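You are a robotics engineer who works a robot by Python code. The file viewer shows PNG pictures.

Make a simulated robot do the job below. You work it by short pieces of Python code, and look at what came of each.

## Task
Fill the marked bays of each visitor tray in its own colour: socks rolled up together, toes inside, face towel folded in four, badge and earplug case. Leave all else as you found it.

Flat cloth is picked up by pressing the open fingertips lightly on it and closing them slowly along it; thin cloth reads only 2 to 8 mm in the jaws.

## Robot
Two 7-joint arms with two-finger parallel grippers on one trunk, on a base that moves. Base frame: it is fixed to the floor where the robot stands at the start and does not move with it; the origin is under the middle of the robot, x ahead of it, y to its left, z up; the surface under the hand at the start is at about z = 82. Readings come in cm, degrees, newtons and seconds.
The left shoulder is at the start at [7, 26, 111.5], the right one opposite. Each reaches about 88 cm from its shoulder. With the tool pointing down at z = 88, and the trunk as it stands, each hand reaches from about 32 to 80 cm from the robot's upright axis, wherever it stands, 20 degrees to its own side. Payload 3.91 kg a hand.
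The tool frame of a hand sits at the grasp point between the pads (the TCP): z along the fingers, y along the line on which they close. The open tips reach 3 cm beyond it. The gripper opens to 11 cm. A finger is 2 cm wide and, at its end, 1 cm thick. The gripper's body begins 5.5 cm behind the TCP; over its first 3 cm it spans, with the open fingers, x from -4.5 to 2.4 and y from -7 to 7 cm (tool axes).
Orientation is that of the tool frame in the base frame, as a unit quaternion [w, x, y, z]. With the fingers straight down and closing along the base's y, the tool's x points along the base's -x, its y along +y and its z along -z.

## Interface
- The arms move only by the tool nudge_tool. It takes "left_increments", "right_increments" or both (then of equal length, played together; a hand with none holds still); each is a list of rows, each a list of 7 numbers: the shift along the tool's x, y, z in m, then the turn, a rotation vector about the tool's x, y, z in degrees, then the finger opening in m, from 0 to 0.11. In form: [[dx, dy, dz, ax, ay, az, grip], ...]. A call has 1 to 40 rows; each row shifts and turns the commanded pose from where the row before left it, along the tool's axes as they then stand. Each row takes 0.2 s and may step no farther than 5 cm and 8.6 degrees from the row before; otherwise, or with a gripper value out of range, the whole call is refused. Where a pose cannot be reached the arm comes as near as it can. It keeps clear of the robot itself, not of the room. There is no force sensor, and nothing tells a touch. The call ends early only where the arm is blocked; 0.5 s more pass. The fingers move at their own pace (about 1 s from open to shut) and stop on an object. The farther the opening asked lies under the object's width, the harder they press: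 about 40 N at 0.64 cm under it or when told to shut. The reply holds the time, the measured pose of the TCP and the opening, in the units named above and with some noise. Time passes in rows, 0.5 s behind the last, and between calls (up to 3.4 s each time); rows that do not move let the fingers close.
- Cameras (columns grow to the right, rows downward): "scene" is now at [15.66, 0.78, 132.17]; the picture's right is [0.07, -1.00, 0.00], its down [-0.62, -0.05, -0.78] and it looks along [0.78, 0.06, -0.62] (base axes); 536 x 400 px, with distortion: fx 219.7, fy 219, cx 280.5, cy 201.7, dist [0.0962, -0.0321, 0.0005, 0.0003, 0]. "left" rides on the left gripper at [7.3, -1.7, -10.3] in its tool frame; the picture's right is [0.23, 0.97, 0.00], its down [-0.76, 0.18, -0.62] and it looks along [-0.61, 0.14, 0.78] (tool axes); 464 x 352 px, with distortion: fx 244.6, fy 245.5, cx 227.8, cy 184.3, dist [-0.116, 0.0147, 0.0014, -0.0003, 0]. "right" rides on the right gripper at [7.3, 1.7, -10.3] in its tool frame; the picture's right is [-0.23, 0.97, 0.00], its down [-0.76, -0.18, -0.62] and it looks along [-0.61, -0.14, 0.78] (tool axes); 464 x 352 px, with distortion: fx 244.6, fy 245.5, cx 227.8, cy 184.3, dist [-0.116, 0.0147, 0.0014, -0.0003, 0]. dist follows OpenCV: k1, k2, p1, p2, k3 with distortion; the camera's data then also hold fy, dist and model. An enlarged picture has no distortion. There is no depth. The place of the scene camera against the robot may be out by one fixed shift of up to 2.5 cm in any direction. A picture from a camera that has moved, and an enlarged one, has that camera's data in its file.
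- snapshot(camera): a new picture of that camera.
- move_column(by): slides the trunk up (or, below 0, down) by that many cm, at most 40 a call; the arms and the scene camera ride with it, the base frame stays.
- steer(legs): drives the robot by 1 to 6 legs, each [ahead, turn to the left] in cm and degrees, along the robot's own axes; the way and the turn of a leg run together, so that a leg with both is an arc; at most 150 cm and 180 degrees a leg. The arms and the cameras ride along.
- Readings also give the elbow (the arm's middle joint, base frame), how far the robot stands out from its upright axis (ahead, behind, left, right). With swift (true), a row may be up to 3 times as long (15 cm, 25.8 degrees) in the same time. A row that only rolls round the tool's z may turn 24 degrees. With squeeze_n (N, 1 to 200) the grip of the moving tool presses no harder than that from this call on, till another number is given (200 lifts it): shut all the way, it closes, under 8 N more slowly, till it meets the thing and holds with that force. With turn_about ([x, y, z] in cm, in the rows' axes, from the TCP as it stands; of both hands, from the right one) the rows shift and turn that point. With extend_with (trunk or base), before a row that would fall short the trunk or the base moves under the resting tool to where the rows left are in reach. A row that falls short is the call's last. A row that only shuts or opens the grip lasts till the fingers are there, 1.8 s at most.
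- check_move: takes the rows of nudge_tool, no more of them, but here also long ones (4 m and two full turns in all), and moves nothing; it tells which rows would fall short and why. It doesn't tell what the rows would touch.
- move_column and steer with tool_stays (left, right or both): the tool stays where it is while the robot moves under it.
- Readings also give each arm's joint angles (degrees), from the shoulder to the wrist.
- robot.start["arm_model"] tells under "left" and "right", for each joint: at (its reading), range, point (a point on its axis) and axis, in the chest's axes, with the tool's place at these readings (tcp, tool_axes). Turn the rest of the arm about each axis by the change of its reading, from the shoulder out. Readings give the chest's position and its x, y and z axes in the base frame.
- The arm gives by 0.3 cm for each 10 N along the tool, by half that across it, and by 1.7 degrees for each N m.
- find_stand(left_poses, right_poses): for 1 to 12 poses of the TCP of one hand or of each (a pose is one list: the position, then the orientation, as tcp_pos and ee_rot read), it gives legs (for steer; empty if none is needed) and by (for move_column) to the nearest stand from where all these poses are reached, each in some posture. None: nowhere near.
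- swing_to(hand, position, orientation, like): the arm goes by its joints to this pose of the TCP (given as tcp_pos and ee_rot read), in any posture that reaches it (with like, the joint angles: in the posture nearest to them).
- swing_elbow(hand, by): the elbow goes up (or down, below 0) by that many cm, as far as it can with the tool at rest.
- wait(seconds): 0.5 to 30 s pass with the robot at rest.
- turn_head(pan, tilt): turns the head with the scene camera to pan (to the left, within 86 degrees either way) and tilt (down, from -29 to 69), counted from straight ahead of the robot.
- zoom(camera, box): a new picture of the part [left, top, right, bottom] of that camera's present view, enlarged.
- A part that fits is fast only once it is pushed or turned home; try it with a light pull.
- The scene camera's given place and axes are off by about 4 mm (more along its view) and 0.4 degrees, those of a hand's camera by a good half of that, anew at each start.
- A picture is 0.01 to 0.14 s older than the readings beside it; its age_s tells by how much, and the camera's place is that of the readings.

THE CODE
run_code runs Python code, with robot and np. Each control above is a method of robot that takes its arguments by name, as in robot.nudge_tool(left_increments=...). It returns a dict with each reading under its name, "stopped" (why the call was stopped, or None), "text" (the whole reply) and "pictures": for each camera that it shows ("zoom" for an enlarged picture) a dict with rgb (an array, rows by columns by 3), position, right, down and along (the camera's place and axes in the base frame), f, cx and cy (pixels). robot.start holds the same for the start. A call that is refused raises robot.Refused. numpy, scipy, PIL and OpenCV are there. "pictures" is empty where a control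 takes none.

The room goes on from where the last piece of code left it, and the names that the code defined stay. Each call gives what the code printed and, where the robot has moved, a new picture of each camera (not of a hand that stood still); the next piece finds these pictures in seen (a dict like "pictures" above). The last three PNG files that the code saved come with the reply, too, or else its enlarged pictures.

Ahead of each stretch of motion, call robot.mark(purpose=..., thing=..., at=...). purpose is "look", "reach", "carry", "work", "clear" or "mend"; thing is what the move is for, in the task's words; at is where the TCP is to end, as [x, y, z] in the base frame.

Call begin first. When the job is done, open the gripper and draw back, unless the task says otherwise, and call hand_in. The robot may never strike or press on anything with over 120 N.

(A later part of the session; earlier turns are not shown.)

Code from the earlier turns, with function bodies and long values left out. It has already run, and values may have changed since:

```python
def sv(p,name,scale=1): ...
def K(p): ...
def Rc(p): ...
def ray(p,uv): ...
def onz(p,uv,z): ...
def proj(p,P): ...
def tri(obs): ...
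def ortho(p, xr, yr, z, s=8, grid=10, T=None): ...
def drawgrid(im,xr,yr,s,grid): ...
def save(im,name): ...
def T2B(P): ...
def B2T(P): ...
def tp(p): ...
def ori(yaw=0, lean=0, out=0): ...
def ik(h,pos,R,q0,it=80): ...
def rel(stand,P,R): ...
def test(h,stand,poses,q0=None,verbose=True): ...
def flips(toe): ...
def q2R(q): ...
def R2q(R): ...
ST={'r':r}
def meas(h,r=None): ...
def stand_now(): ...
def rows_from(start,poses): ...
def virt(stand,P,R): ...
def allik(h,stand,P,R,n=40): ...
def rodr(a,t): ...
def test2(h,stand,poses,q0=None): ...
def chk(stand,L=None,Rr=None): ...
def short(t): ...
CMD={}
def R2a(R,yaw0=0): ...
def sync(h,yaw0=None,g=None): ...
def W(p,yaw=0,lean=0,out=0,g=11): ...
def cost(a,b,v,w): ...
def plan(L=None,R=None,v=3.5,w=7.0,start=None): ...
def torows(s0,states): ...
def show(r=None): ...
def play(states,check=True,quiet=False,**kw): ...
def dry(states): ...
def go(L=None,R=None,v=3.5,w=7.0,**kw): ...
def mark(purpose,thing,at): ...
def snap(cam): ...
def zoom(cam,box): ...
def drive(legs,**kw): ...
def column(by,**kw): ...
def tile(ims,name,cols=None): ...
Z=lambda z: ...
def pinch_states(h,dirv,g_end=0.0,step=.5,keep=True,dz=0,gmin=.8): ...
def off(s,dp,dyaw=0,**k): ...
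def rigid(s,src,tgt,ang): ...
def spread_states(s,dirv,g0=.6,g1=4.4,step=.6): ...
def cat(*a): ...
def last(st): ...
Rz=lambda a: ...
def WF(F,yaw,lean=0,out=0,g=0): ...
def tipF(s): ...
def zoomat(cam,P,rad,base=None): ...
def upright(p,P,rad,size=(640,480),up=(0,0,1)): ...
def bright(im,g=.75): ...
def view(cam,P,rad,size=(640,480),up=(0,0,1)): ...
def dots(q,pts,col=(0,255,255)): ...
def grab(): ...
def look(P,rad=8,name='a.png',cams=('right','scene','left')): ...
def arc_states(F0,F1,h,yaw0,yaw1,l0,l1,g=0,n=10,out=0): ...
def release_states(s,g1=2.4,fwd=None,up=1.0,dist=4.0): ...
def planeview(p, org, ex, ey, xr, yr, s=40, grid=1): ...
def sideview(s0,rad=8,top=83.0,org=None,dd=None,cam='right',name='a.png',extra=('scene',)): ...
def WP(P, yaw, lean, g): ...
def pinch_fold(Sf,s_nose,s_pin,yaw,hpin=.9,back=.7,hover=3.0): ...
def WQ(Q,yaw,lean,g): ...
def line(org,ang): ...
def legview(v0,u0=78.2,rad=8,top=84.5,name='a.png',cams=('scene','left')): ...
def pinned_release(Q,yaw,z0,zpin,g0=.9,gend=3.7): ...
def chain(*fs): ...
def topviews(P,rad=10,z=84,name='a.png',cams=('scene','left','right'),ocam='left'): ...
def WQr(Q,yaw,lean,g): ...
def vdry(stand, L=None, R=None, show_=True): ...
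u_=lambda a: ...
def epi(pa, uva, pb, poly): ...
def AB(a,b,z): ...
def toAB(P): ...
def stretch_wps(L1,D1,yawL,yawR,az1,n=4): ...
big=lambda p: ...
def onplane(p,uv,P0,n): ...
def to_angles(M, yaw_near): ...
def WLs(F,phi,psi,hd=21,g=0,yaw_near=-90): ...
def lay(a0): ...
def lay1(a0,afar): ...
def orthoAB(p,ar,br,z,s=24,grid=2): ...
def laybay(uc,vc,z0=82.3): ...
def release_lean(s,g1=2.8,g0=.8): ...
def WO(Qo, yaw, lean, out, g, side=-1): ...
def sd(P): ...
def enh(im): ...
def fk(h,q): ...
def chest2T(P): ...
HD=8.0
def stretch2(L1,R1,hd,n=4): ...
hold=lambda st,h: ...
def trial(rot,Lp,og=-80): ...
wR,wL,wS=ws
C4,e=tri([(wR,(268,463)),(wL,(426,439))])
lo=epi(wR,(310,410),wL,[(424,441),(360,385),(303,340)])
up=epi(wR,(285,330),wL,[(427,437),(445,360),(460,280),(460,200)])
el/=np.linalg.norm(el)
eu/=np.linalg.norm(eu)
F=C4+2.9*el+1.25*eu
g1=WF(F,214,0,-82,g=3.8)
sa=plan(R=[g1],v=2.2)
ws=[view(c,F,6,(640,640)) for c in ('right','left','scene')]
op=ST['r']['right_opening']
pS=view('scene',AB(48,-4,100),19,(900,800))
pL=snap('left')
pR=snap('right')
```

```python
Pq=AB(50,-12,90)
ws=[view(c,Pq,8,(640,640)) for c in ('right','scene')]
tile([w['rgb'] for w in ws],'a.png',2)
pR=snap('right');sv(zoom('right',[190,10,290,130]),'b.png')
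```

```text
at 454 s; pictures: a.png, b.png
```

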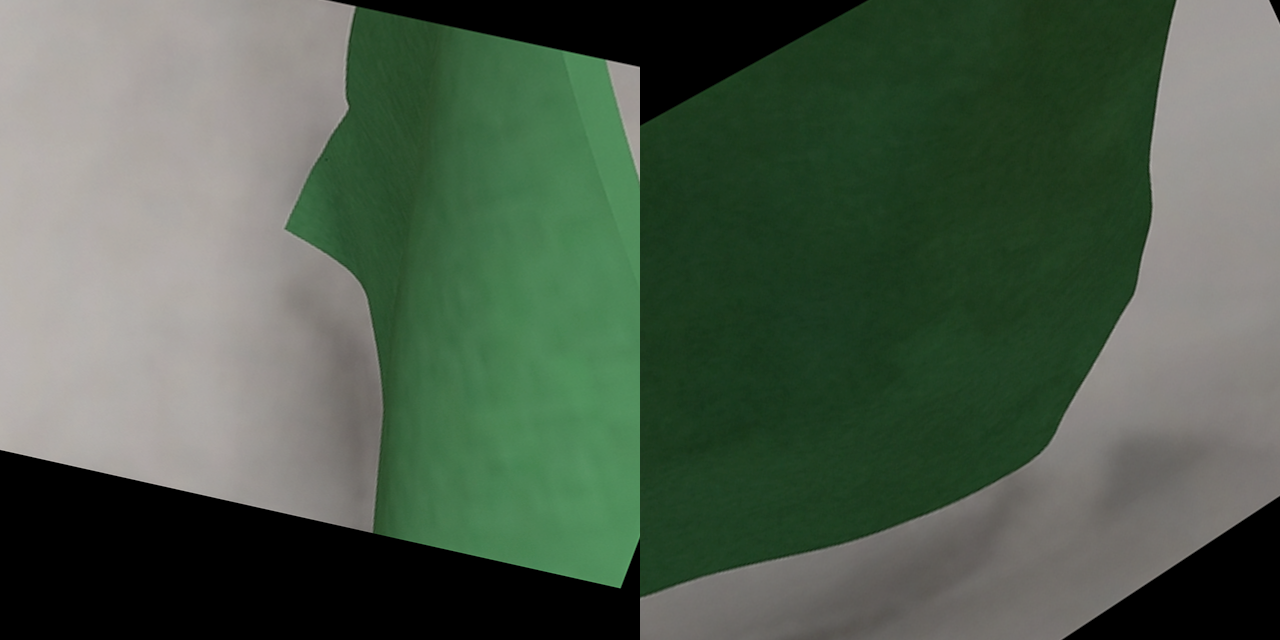

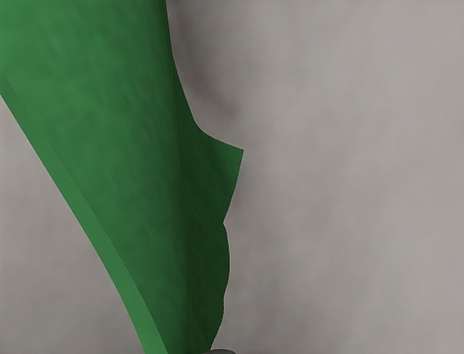

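```python
wR,wS=ws
for nm,uv in (('tip',(286,229)),('bend_bottom',(362,285)),('bend_side',(348,108))):
    print(nm,[ (toAB(onz(wR,uv,z)).tolist(),np.round(proj(wS,onz(wR,uv,z))[0]).tolist()) for z in (86,88,90,92)])
print(epi(wR,(362,285),wS,[(300,505),(405,450),(450,370),(495,290)]))
print(toAB(epi(wR,(362,285),wS,[(300,505),(405,450),(450,370),(495,290)])[0]),toAB(epi(wR,(348,108),wS,[(405,450),(495,290),(512,205),(510,150),(535,0)])[0]))
```

```text
tip [([50.91, -15.1, 86.0], [415.0, 340.0]), ([50.87, -14.71, 88.0], [404.0, 304.0]), ([50.83, -14.32, 90.0], [393.0, 266.0]), ([50.78, -13.94, 92.0], [381.0, 226.0])]
bend_bottom [([48.81, -13.48, 86.0], [390.0, 422.0]), ([48.87, -13.18, 88.0], [379.0, 383.0]), ([48.94, -12.87, 90.0], [369.0, 342.0]), ([49.0, -12.57, 92.0], [357.0, 299.0])]
bend_side [([49.12, -18.57, 86.0], [562.0, 351.0]), ([49.17, -18.0, 88.0], [547.0, 315.0]), ([49.22, -17.44, 90.0], [531.0, 277.0]), ([49.26, -16.87, 92.0], [515.0, 237.0])]
(array([ 93.39, -10.67,  84.3 ]), [0.01, 0.01], array([398., 454.]))
[ 48.75 -13.74  84.3 ] [ 49.28 -16.67  92.69]
at 454 s; pictures: none, as the robot has not moved
```

```python
st=plan(L=[WLs(AB(48,6.3,110.0),85,85,hd=HD)],R=[WF(AB(48,-16.0,111.8),HD+270,0,0)],v=1.0)
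mark('work','green face towel',st['right'][-1][:3])
play(st)
pS=view('scene',AB(48,-4,100),19,(900,800));pL=snap('left');pR=snap('right')
tile([pS['rgb']],'a.png');tile([big(pL),big(pR)],'b.png',2)
```

```text
left pos [ 89.66  10.9  112.08] ang [-85.6   1.5  44.7] open 0.64 | err [ 0.03 -0.27 -0.05] q [105.4, 39.1, -109.8, 116.2, -31.4, 15.9, 80.7]
right pos [ 93.09 -13.01 114.78] ang [278.1   0.   -0. ] open 0.28 | err [ 0.13  0.   -0.02] q [122.9, 21.5, -114.5, 112.4, -67.8, 23.7, -91.0]
stand [43.23, -3.84, 8.1, 129.07] t 455.4
at 456 s; pictures: scene, right, a.png, b.png
```

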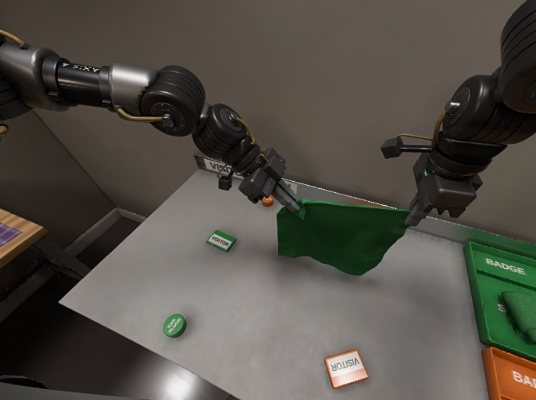

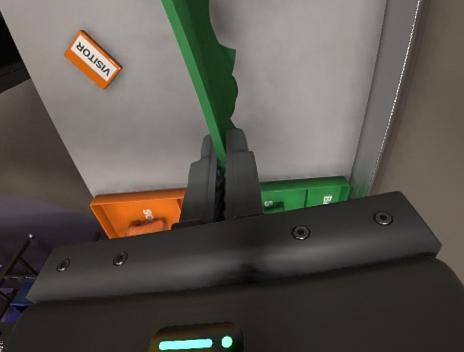

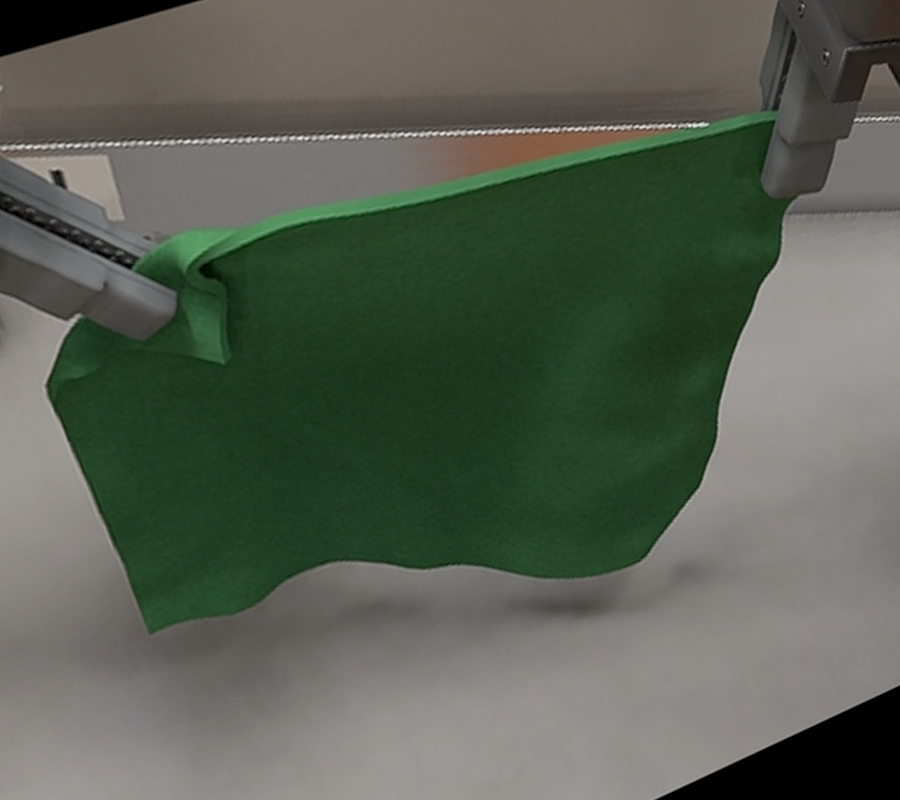

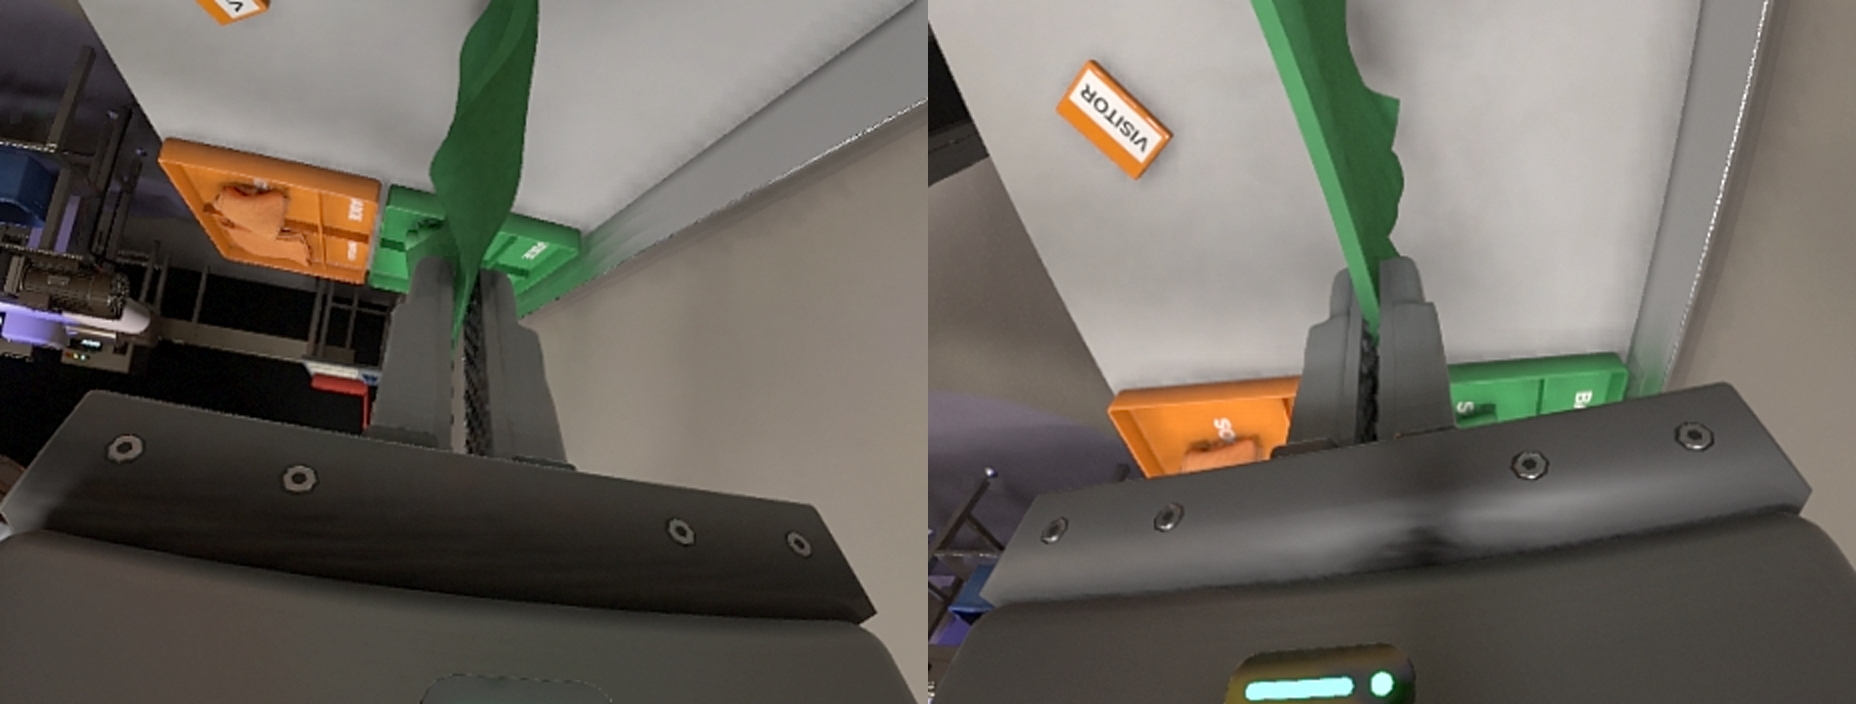

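```python
pts=((48.4,0,108.6),(50.8,1.6,106.2),(54.8,3.0,102.6),(60,3.3,97.7),(65,3.3,94))
L=[WLs(AB(a,6.1+b,z-1.9),85,85,hd=HD) for a,b,z in pts]
R=[WF(AB(a,-15.8+b,z),HD+270,0) for a,b,z in pts]
st=plan(L=L,R=R,v=2.0);dry(st)
mark('work','green face towel',st['right'][-1][:3])
play(st)
pS=view('scene',AB(55,-1,86),21,(1000,850));pL=snap('left');pR=snap('right')
tile([pS['rgb'],orthoAB(pS,(40,70),(-20,20),82.5)],'a.png');tile([big(pL),big(pR)],'b.png',2)
```

```text
16 rows every row is in reach
left pos [105.93  16.62  94.14] ang [-85.6   1.5  44.7] open 0.64 | err [-0.11  0.01 -0.09] q [84.8, 21.2, -119.3, 60.2, -22.8, 40.7, 56.2]
right pos [109.34  -7.01  97.06] ang [277.8  -0.    0.3] open 0.28 | err [0.03 0.17 0.06] q [96.9, 0.2, -129.2, 54.8, -60.1, 27.2, -120.4]
stand [43.35, -3.72, 8.1, 129.21] t 460.7
at 461 s; pictures: scene, right, left, a.png, b.png
```

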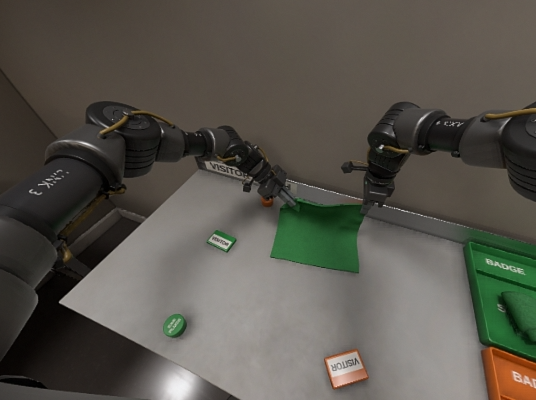

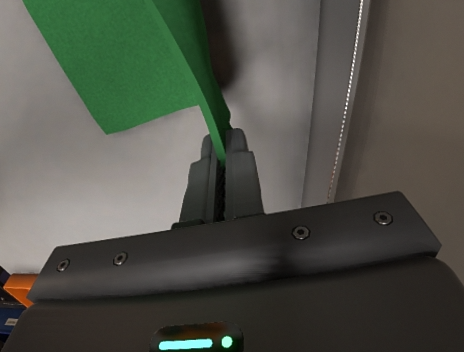

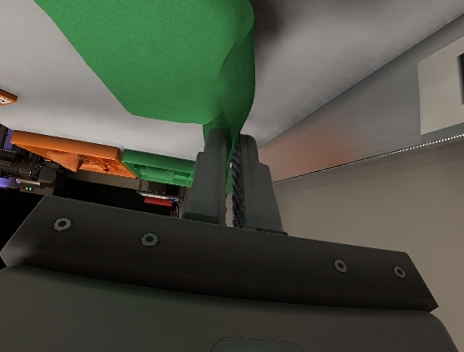

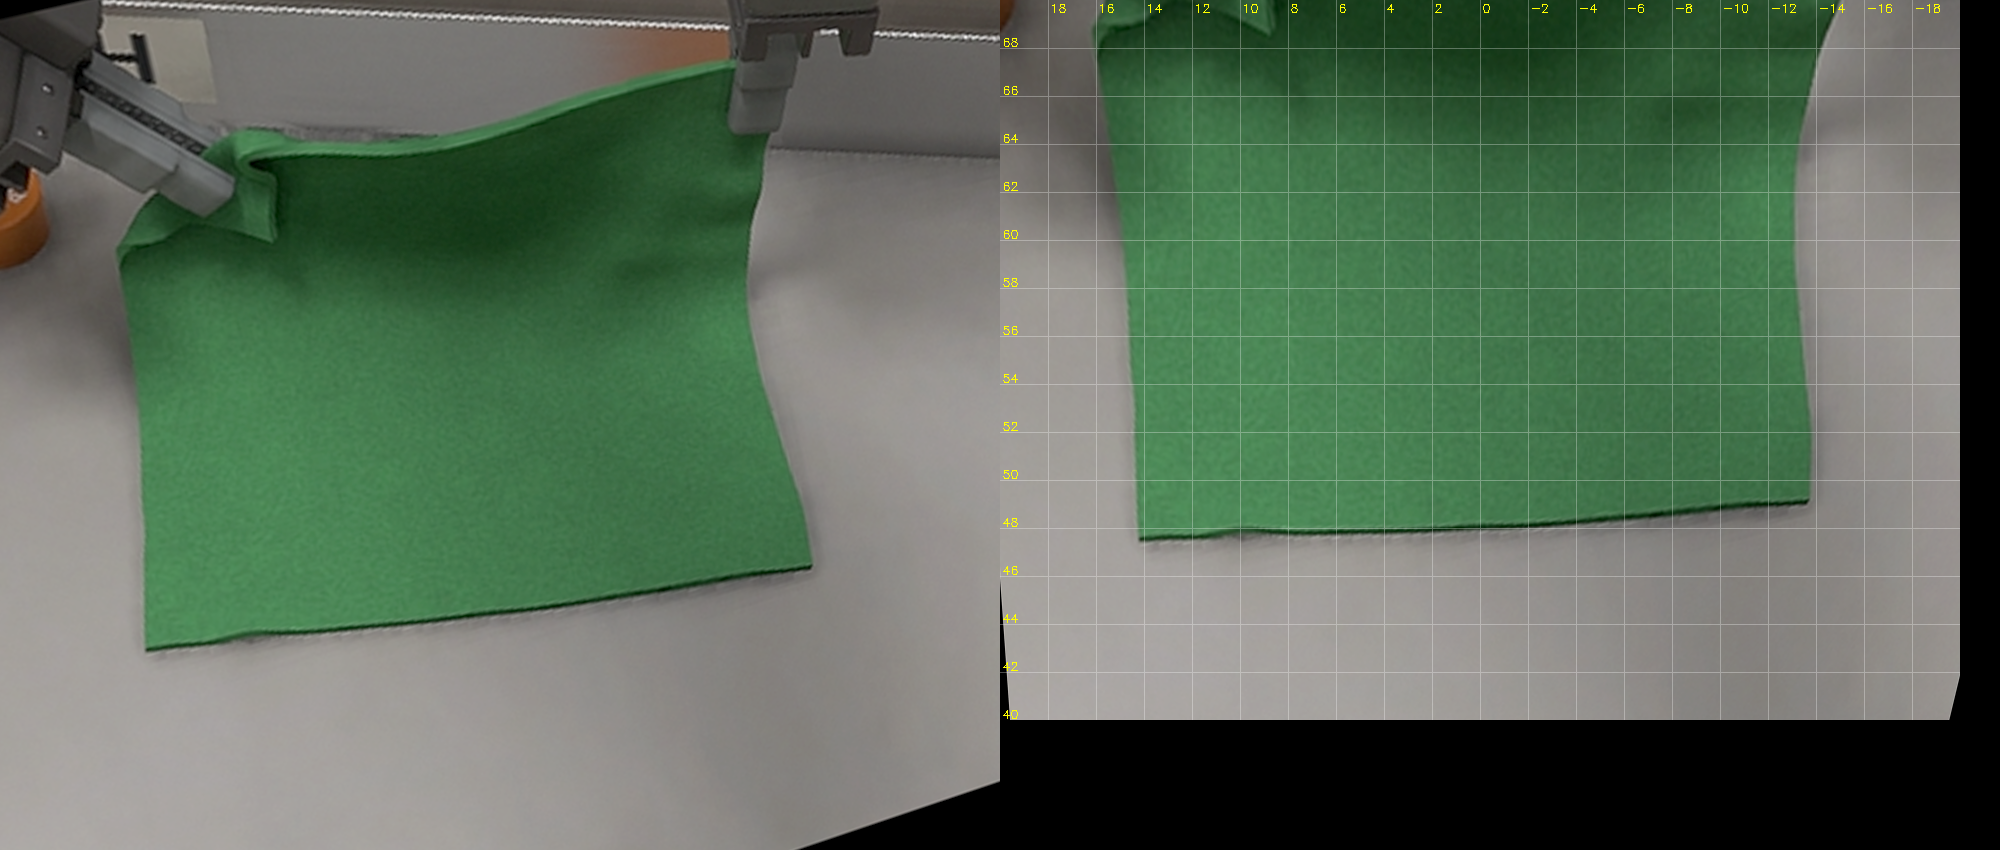

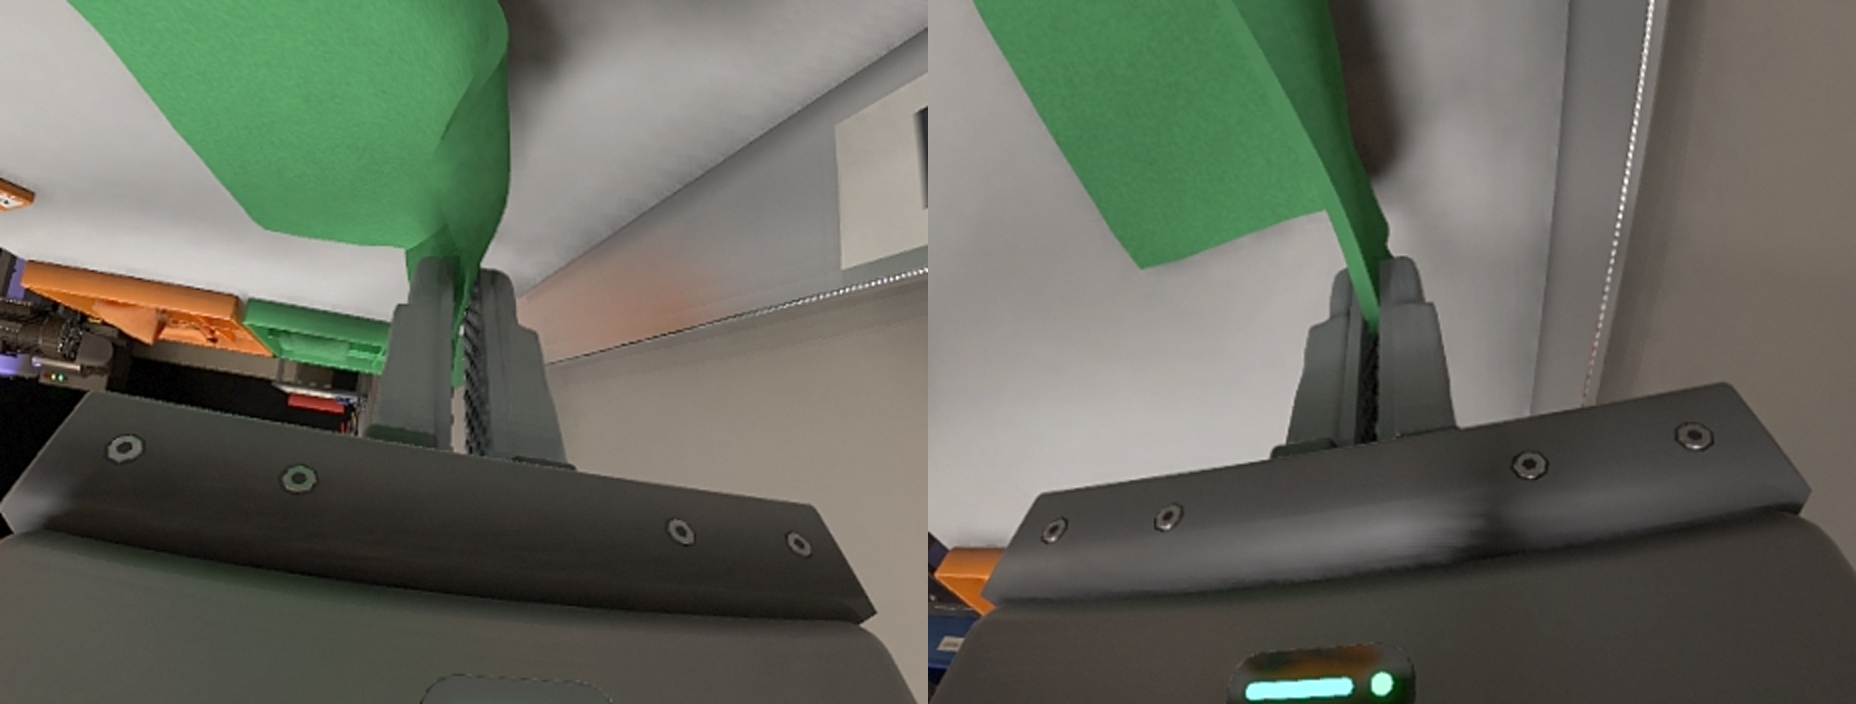

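```python
BR=(onz(pR,(106.5,134.5),82.5)+onz(pL,(132,114),82.5))/2
sBR=onz(pS,(812,566),82.5);sBL=onz(pS,(146,649),82.5)
print(toAB(onz(pR,(106.5,134.5),82.5)),toAB(onz(pL,(132,114),82.5)),toAB(sBR),toAB(sBL),toAB(onz(pL,(34,0),82.5)),toAB(onz(pR,(22,0),82.5)))
BL=BR+(sBL-sBR);h2=np.degrees(np.arctan2(*(BL-BR)[1::-1]))-90;print(h2,np.linalg.norm(BL-BR))
e2=u_(h2);b2=u_(h2+90);BL[2]=BR[2]=0
PL=lambda s,z,t=4.8:BL+e2*s-b2*t+Z(z);PR=lambda s,z,t=1.0:BR+e2*s+b2*t+Z(z)
print(toAB(PL(4.7,0)),toAB(PR(3.4,0)))
yR=h2+270
L=[WLs(PL(12.8,91.3),60,55,hd=h2),WLs(PL(9.2,89.4),30,20,hd=h2),WLs(PL(6.4,87.2),5,-11,hd=h2)]
R=[WF(PR(12,93,1.1),yR,14),WF(PR(7.8,90.5),yR,30),WF(PR(4.7,87),yR,44)]
st=plan(L=L,R=R,v=2.2,w=7.5)
def fin():
    s1=plan(L=[WLs(PL(4.9,84.6),0,-6,hd=h2),WLs(PL(4.7,82.5),0,0,hd=h2)],R=[WF(PR(3.7,84.7),yR,48),WF(PR(3.4,83.55),yR,49)],v=1.2)
    sl=s1['left'][-1];sr=s1['right'][-1]
    spr=spread_states(sl,u_(h2+135),.7,4.6,.56)
    yv=ori(yR,49,0)[:,1]
    ro=[off(sr,yv*(g-.3)/2,g=g) for g in (.9,1.5,2.1)]
    ro+=[off(ro[-1],-e2*d-b2*t+Z(z)) for d,t,z in ((.6,.1,.05),(1.4,.6,.15),(2.2,1.5,.3),(2.6,2.6,.7))]
    return cat(s1,{'left':spr,'right':np.array(ro)})
dry(chain(lambda:st,fin))
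```

```text
[ 50.42 -14.01  82.5 ] [ 50.47 -13.65  82.5 ] [ 49.11 -13.71  82.5 ] [47.55 14.17 82.5 ] [48.8   8.59 82.5 ] [49.13  0.71 82.5 ]
11.204073842551708 27.927752819987145
[53.84  9.52  0.  ] [ 53.78 -12.64   0.  ]
25 rows every row is in reach
at 461 s; pictures: scene
```

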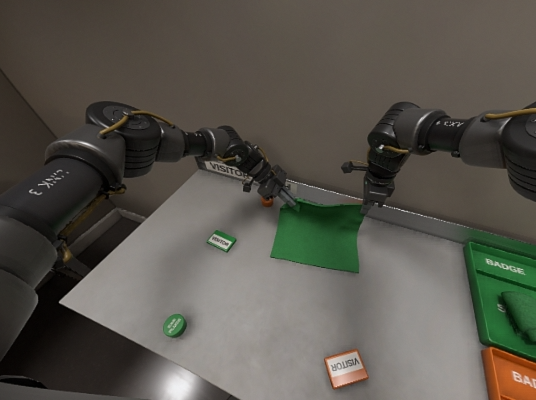

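```python
PL=lambda s,z,t=5.0:BL+e2*s-b2*t+Z(z)
L=[WLs(PL(12.8,91.3),60,55,hd=h2),WLs(PL(9.2,89.4),30,20,hd=h2),WLs(PL(6.4,87.2),5,-11,hd=h2)]
st=plan(L=L,R=R,v=2.2,w=7.5)
mark('work','green face towel',st['right'][-1][:3])
play(st)
pS=view('scene',AB(55,0,84),19,(1000,750));pL=snap('left');pR=snap('right')
zs=view('scene',tipF(CMD['left'])-Z(2),8,(800,600))
tile([pS['rgb'],orthoAB(pS,(42,72),(-20,20),82.5),zs['rgb']],'a.png',2);tile([big(pL),big(pR)],'b.png',2)
```

```text
left pos [97.52 12.71 90.17] ang [-124.6  -14.6    3.6] open 0.63 | err [-0.11 -0.23  0.07] q [90.2, -7.8, -132.9, 55.2, -65.8, 32.5, 22.5]
right pos [97.68 -8.99 89.19] ang [281.3  44.1   0.1] open 0.28 | err [0.23 0.04 0.03] q [83.8, 14.1, -125.1, 109.9, -55.7, -61.4, -91.6]
stand [43.23, -3.78, 8.1, 129.16] t 463.5
at 464 s; pictures: scene, right, left, a.png, b.png
```

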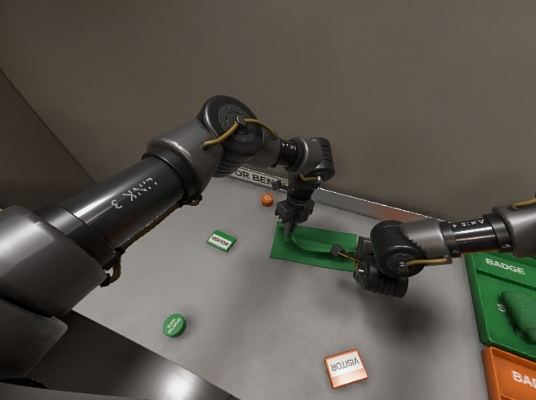

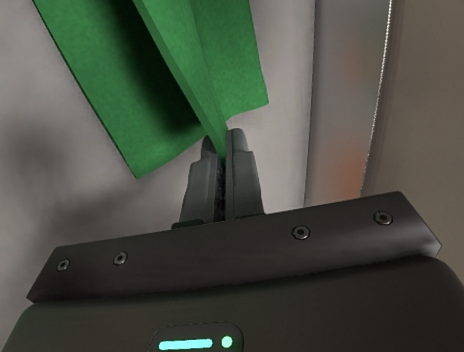

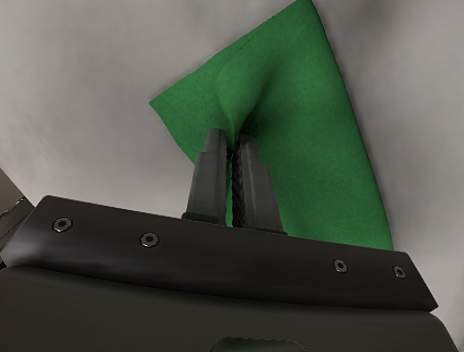

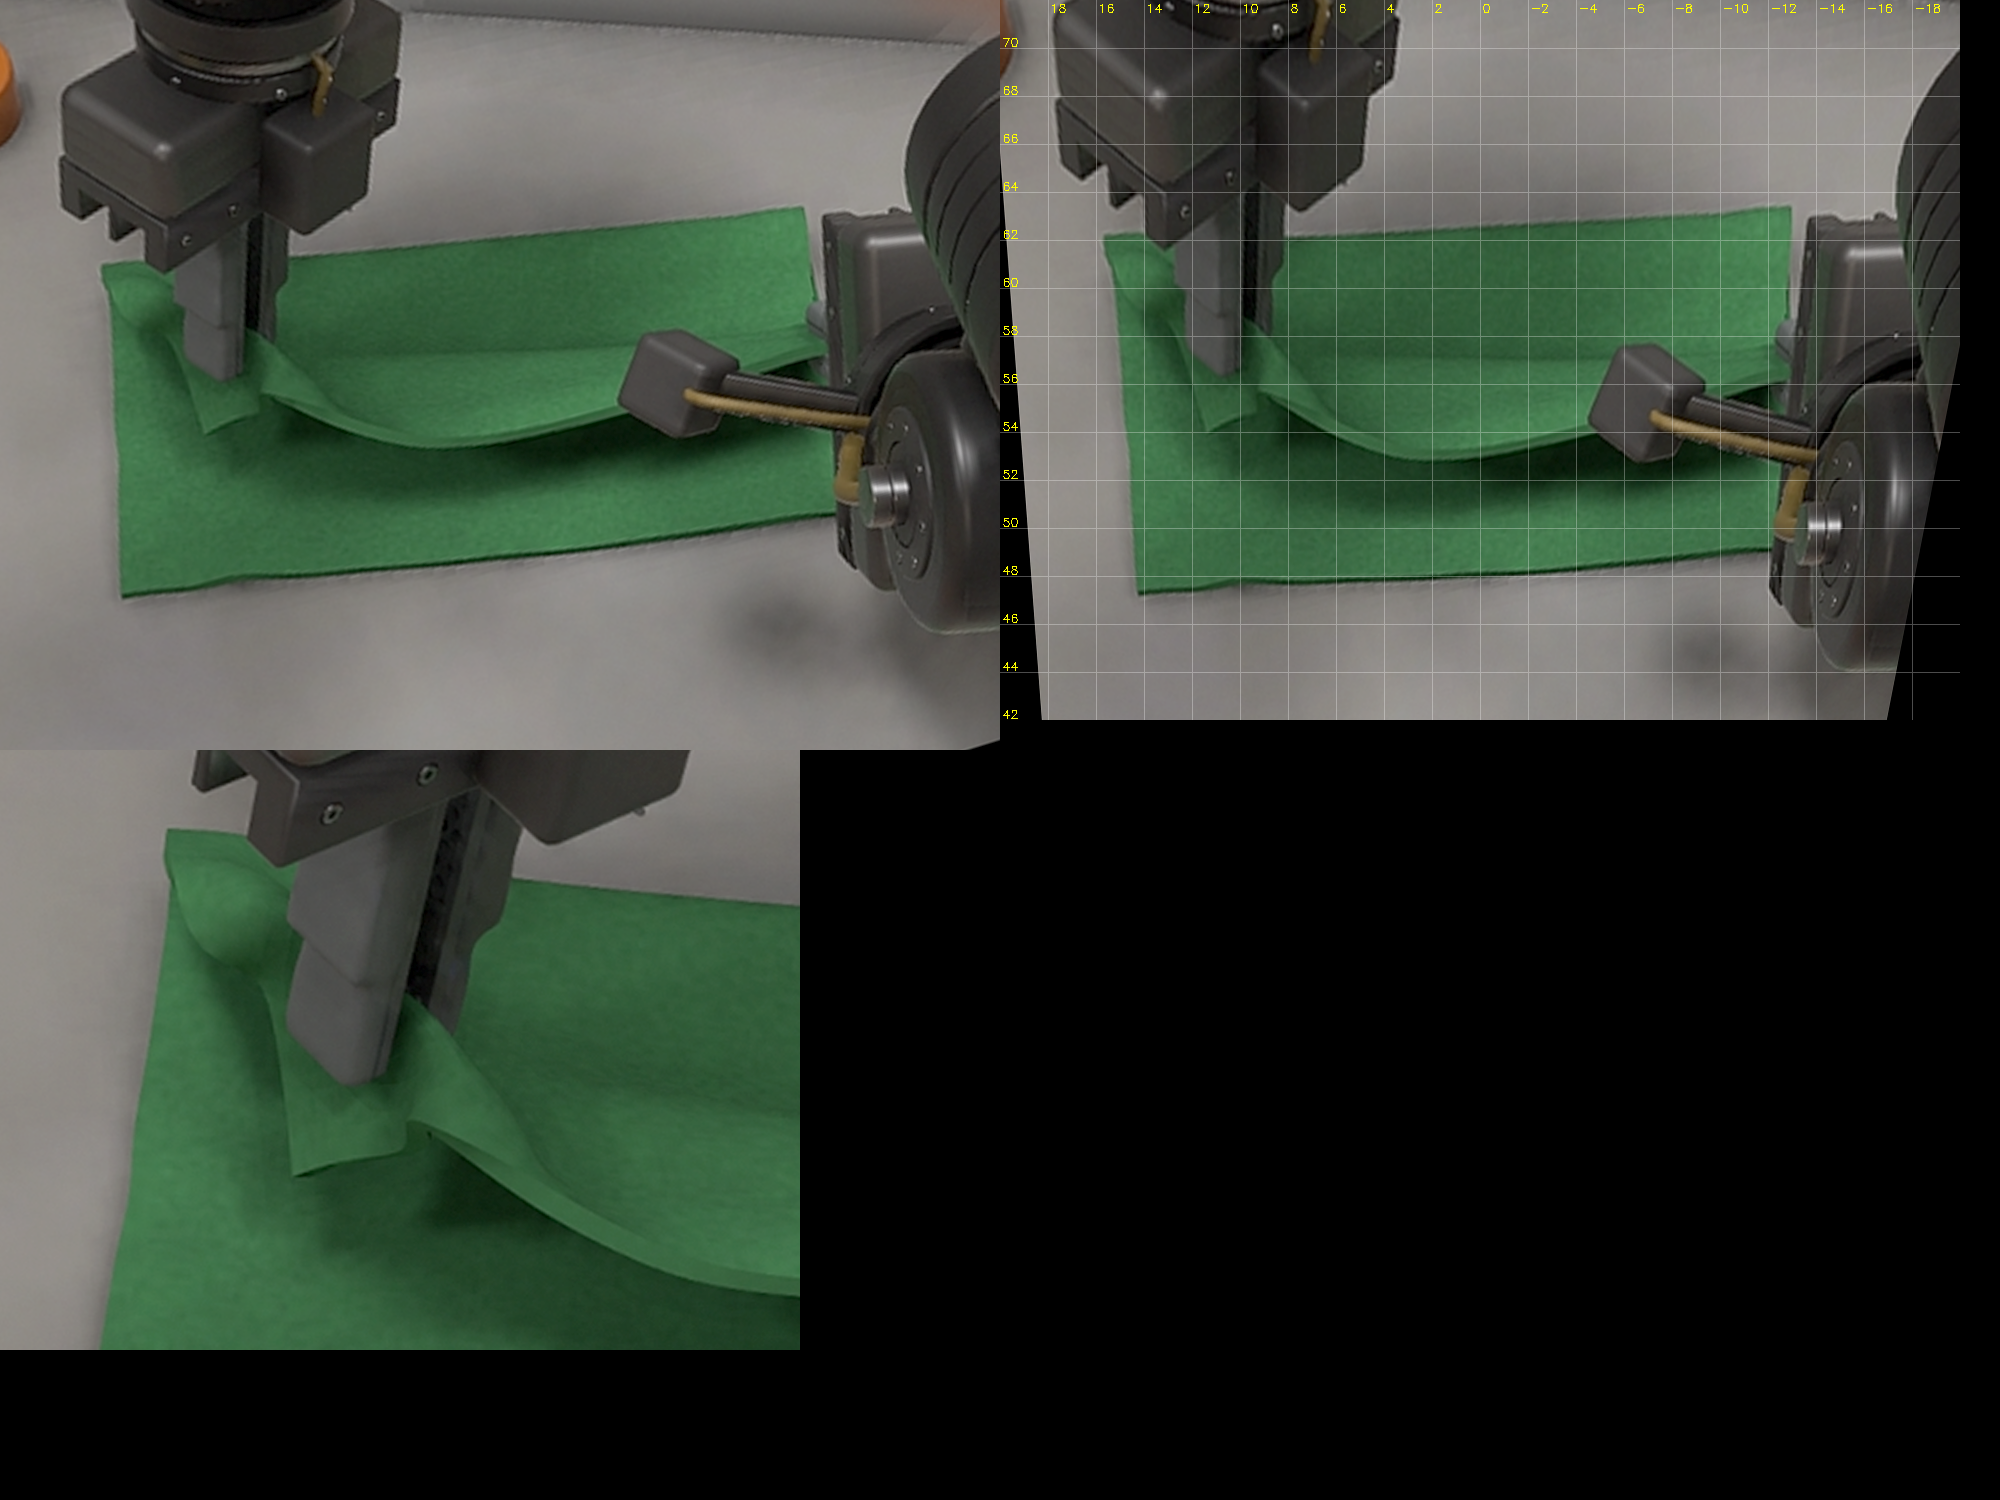

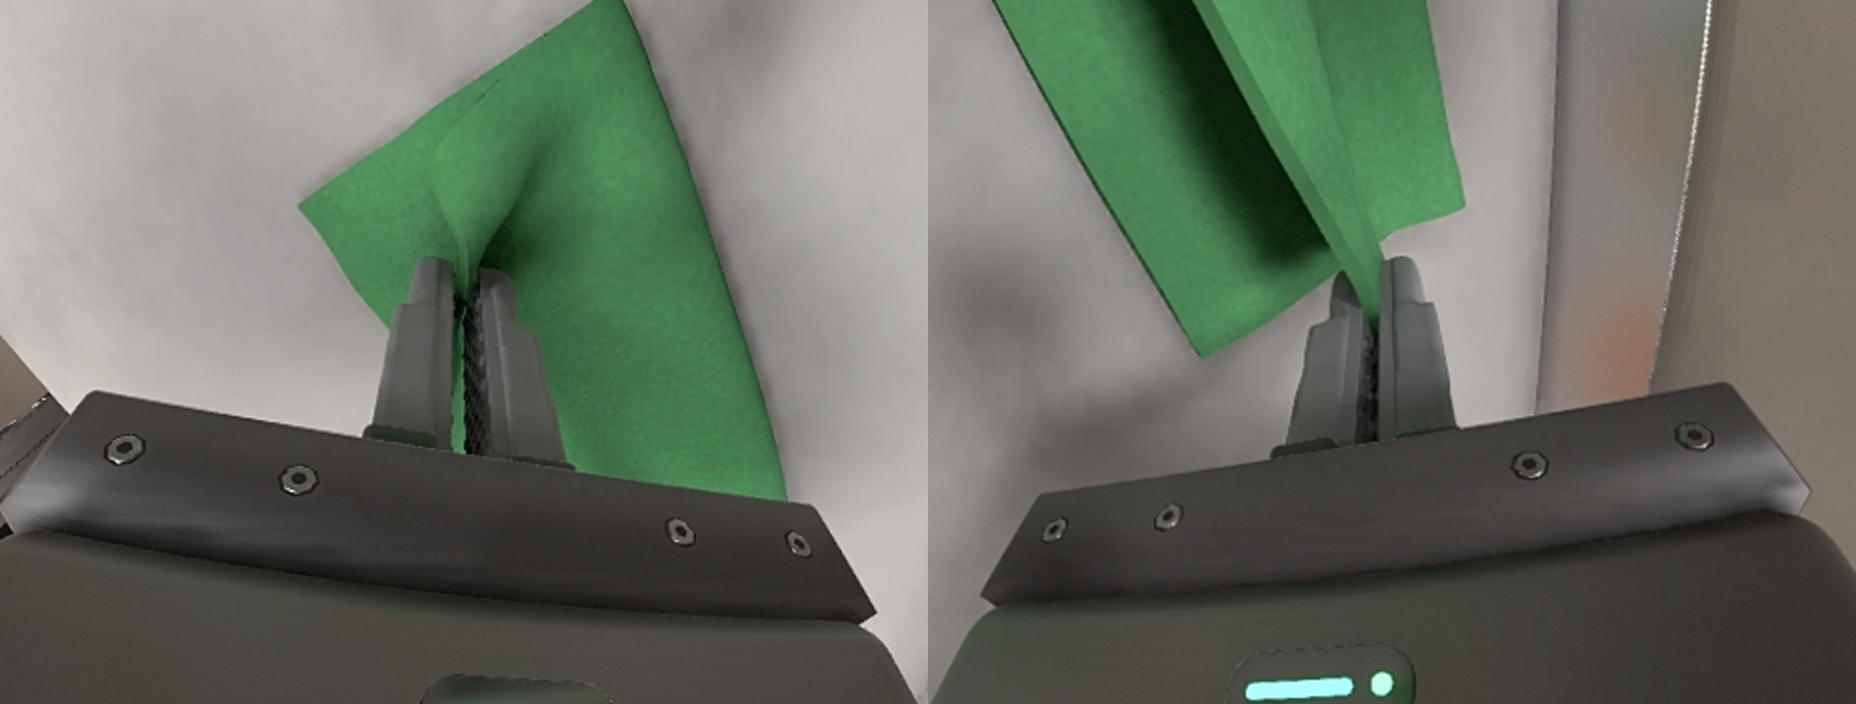

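```python
def fin():
    s1=plan(L=[WLs(PL(4.9,84.6),0,-6,hd=h2),WLs(PL(4.7,82.4),0,0,hd=h2)],R=[WF(PR(3.4,84.7),yR,48),WF(PR(3.1,83.55),yR,49)],v=1.2)
    sl=s1['left'][-1];sr=s1['right'][-1]
    spr=spread_states(sl,u_(h2+135),.7,4.6,.56)
    yv=ori(yR,49,0)[:,1]
    ro=[off(sr,yv*(g-.3)/2,g=g) for g in (.9,1.5,2.1)]
    ro+=[off(ro[-1],-e2*d-b2*t+Z(z)) for d,t,z in ((.6,.1,.05),(1.4,.6,.15),(2.2,1.5,.3),(2.6,2.6,.7))]
    return cat(s1,{'left':spr,'right':np.array(ro)})
st=fin();dry(st)
mark('work','green face towel',st['left'][-1][:3])
play(st)
pS=view('scene',AB(55,0,84),19,(1000,750));pL=snap('left');pR=snap('right')
zs=view('scene',tipF(CMD['left']),8,(800,600));zr=view('scene',PR(3,83),8,(800,600))
tile([pS['rgb'],orthoAB(pS,(42,72),(-20,20),82.5),zs['rgb'],zr['rgb']],'a.png',2);tile([big(pL),big(pR)],'b.png',2)
```

```text
14 rows every row is in reach
left pos [93.57 13.85 85.7 ] ang [-123.6    0.5   -0.4] open 4.57 | err [-0.04 -0.12  0.3 ] q [87.5, 7.4, -125.0, 84.2, -54.4, 0.5, 36.3]
right pos [ 94.26 -12.09  87.05] ang [281.2  48.9  -0.1] open 2.05 | err [0.02 0.23 0.15] q [79.2, 16.5, -129.8, 114.8, -53.1, -75.3, -90.4]
stand [43.22, -3.9, 8.1, 129.14] t 466.8
at 467 s; pictures: scene, right, left, a.png, b.png
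```

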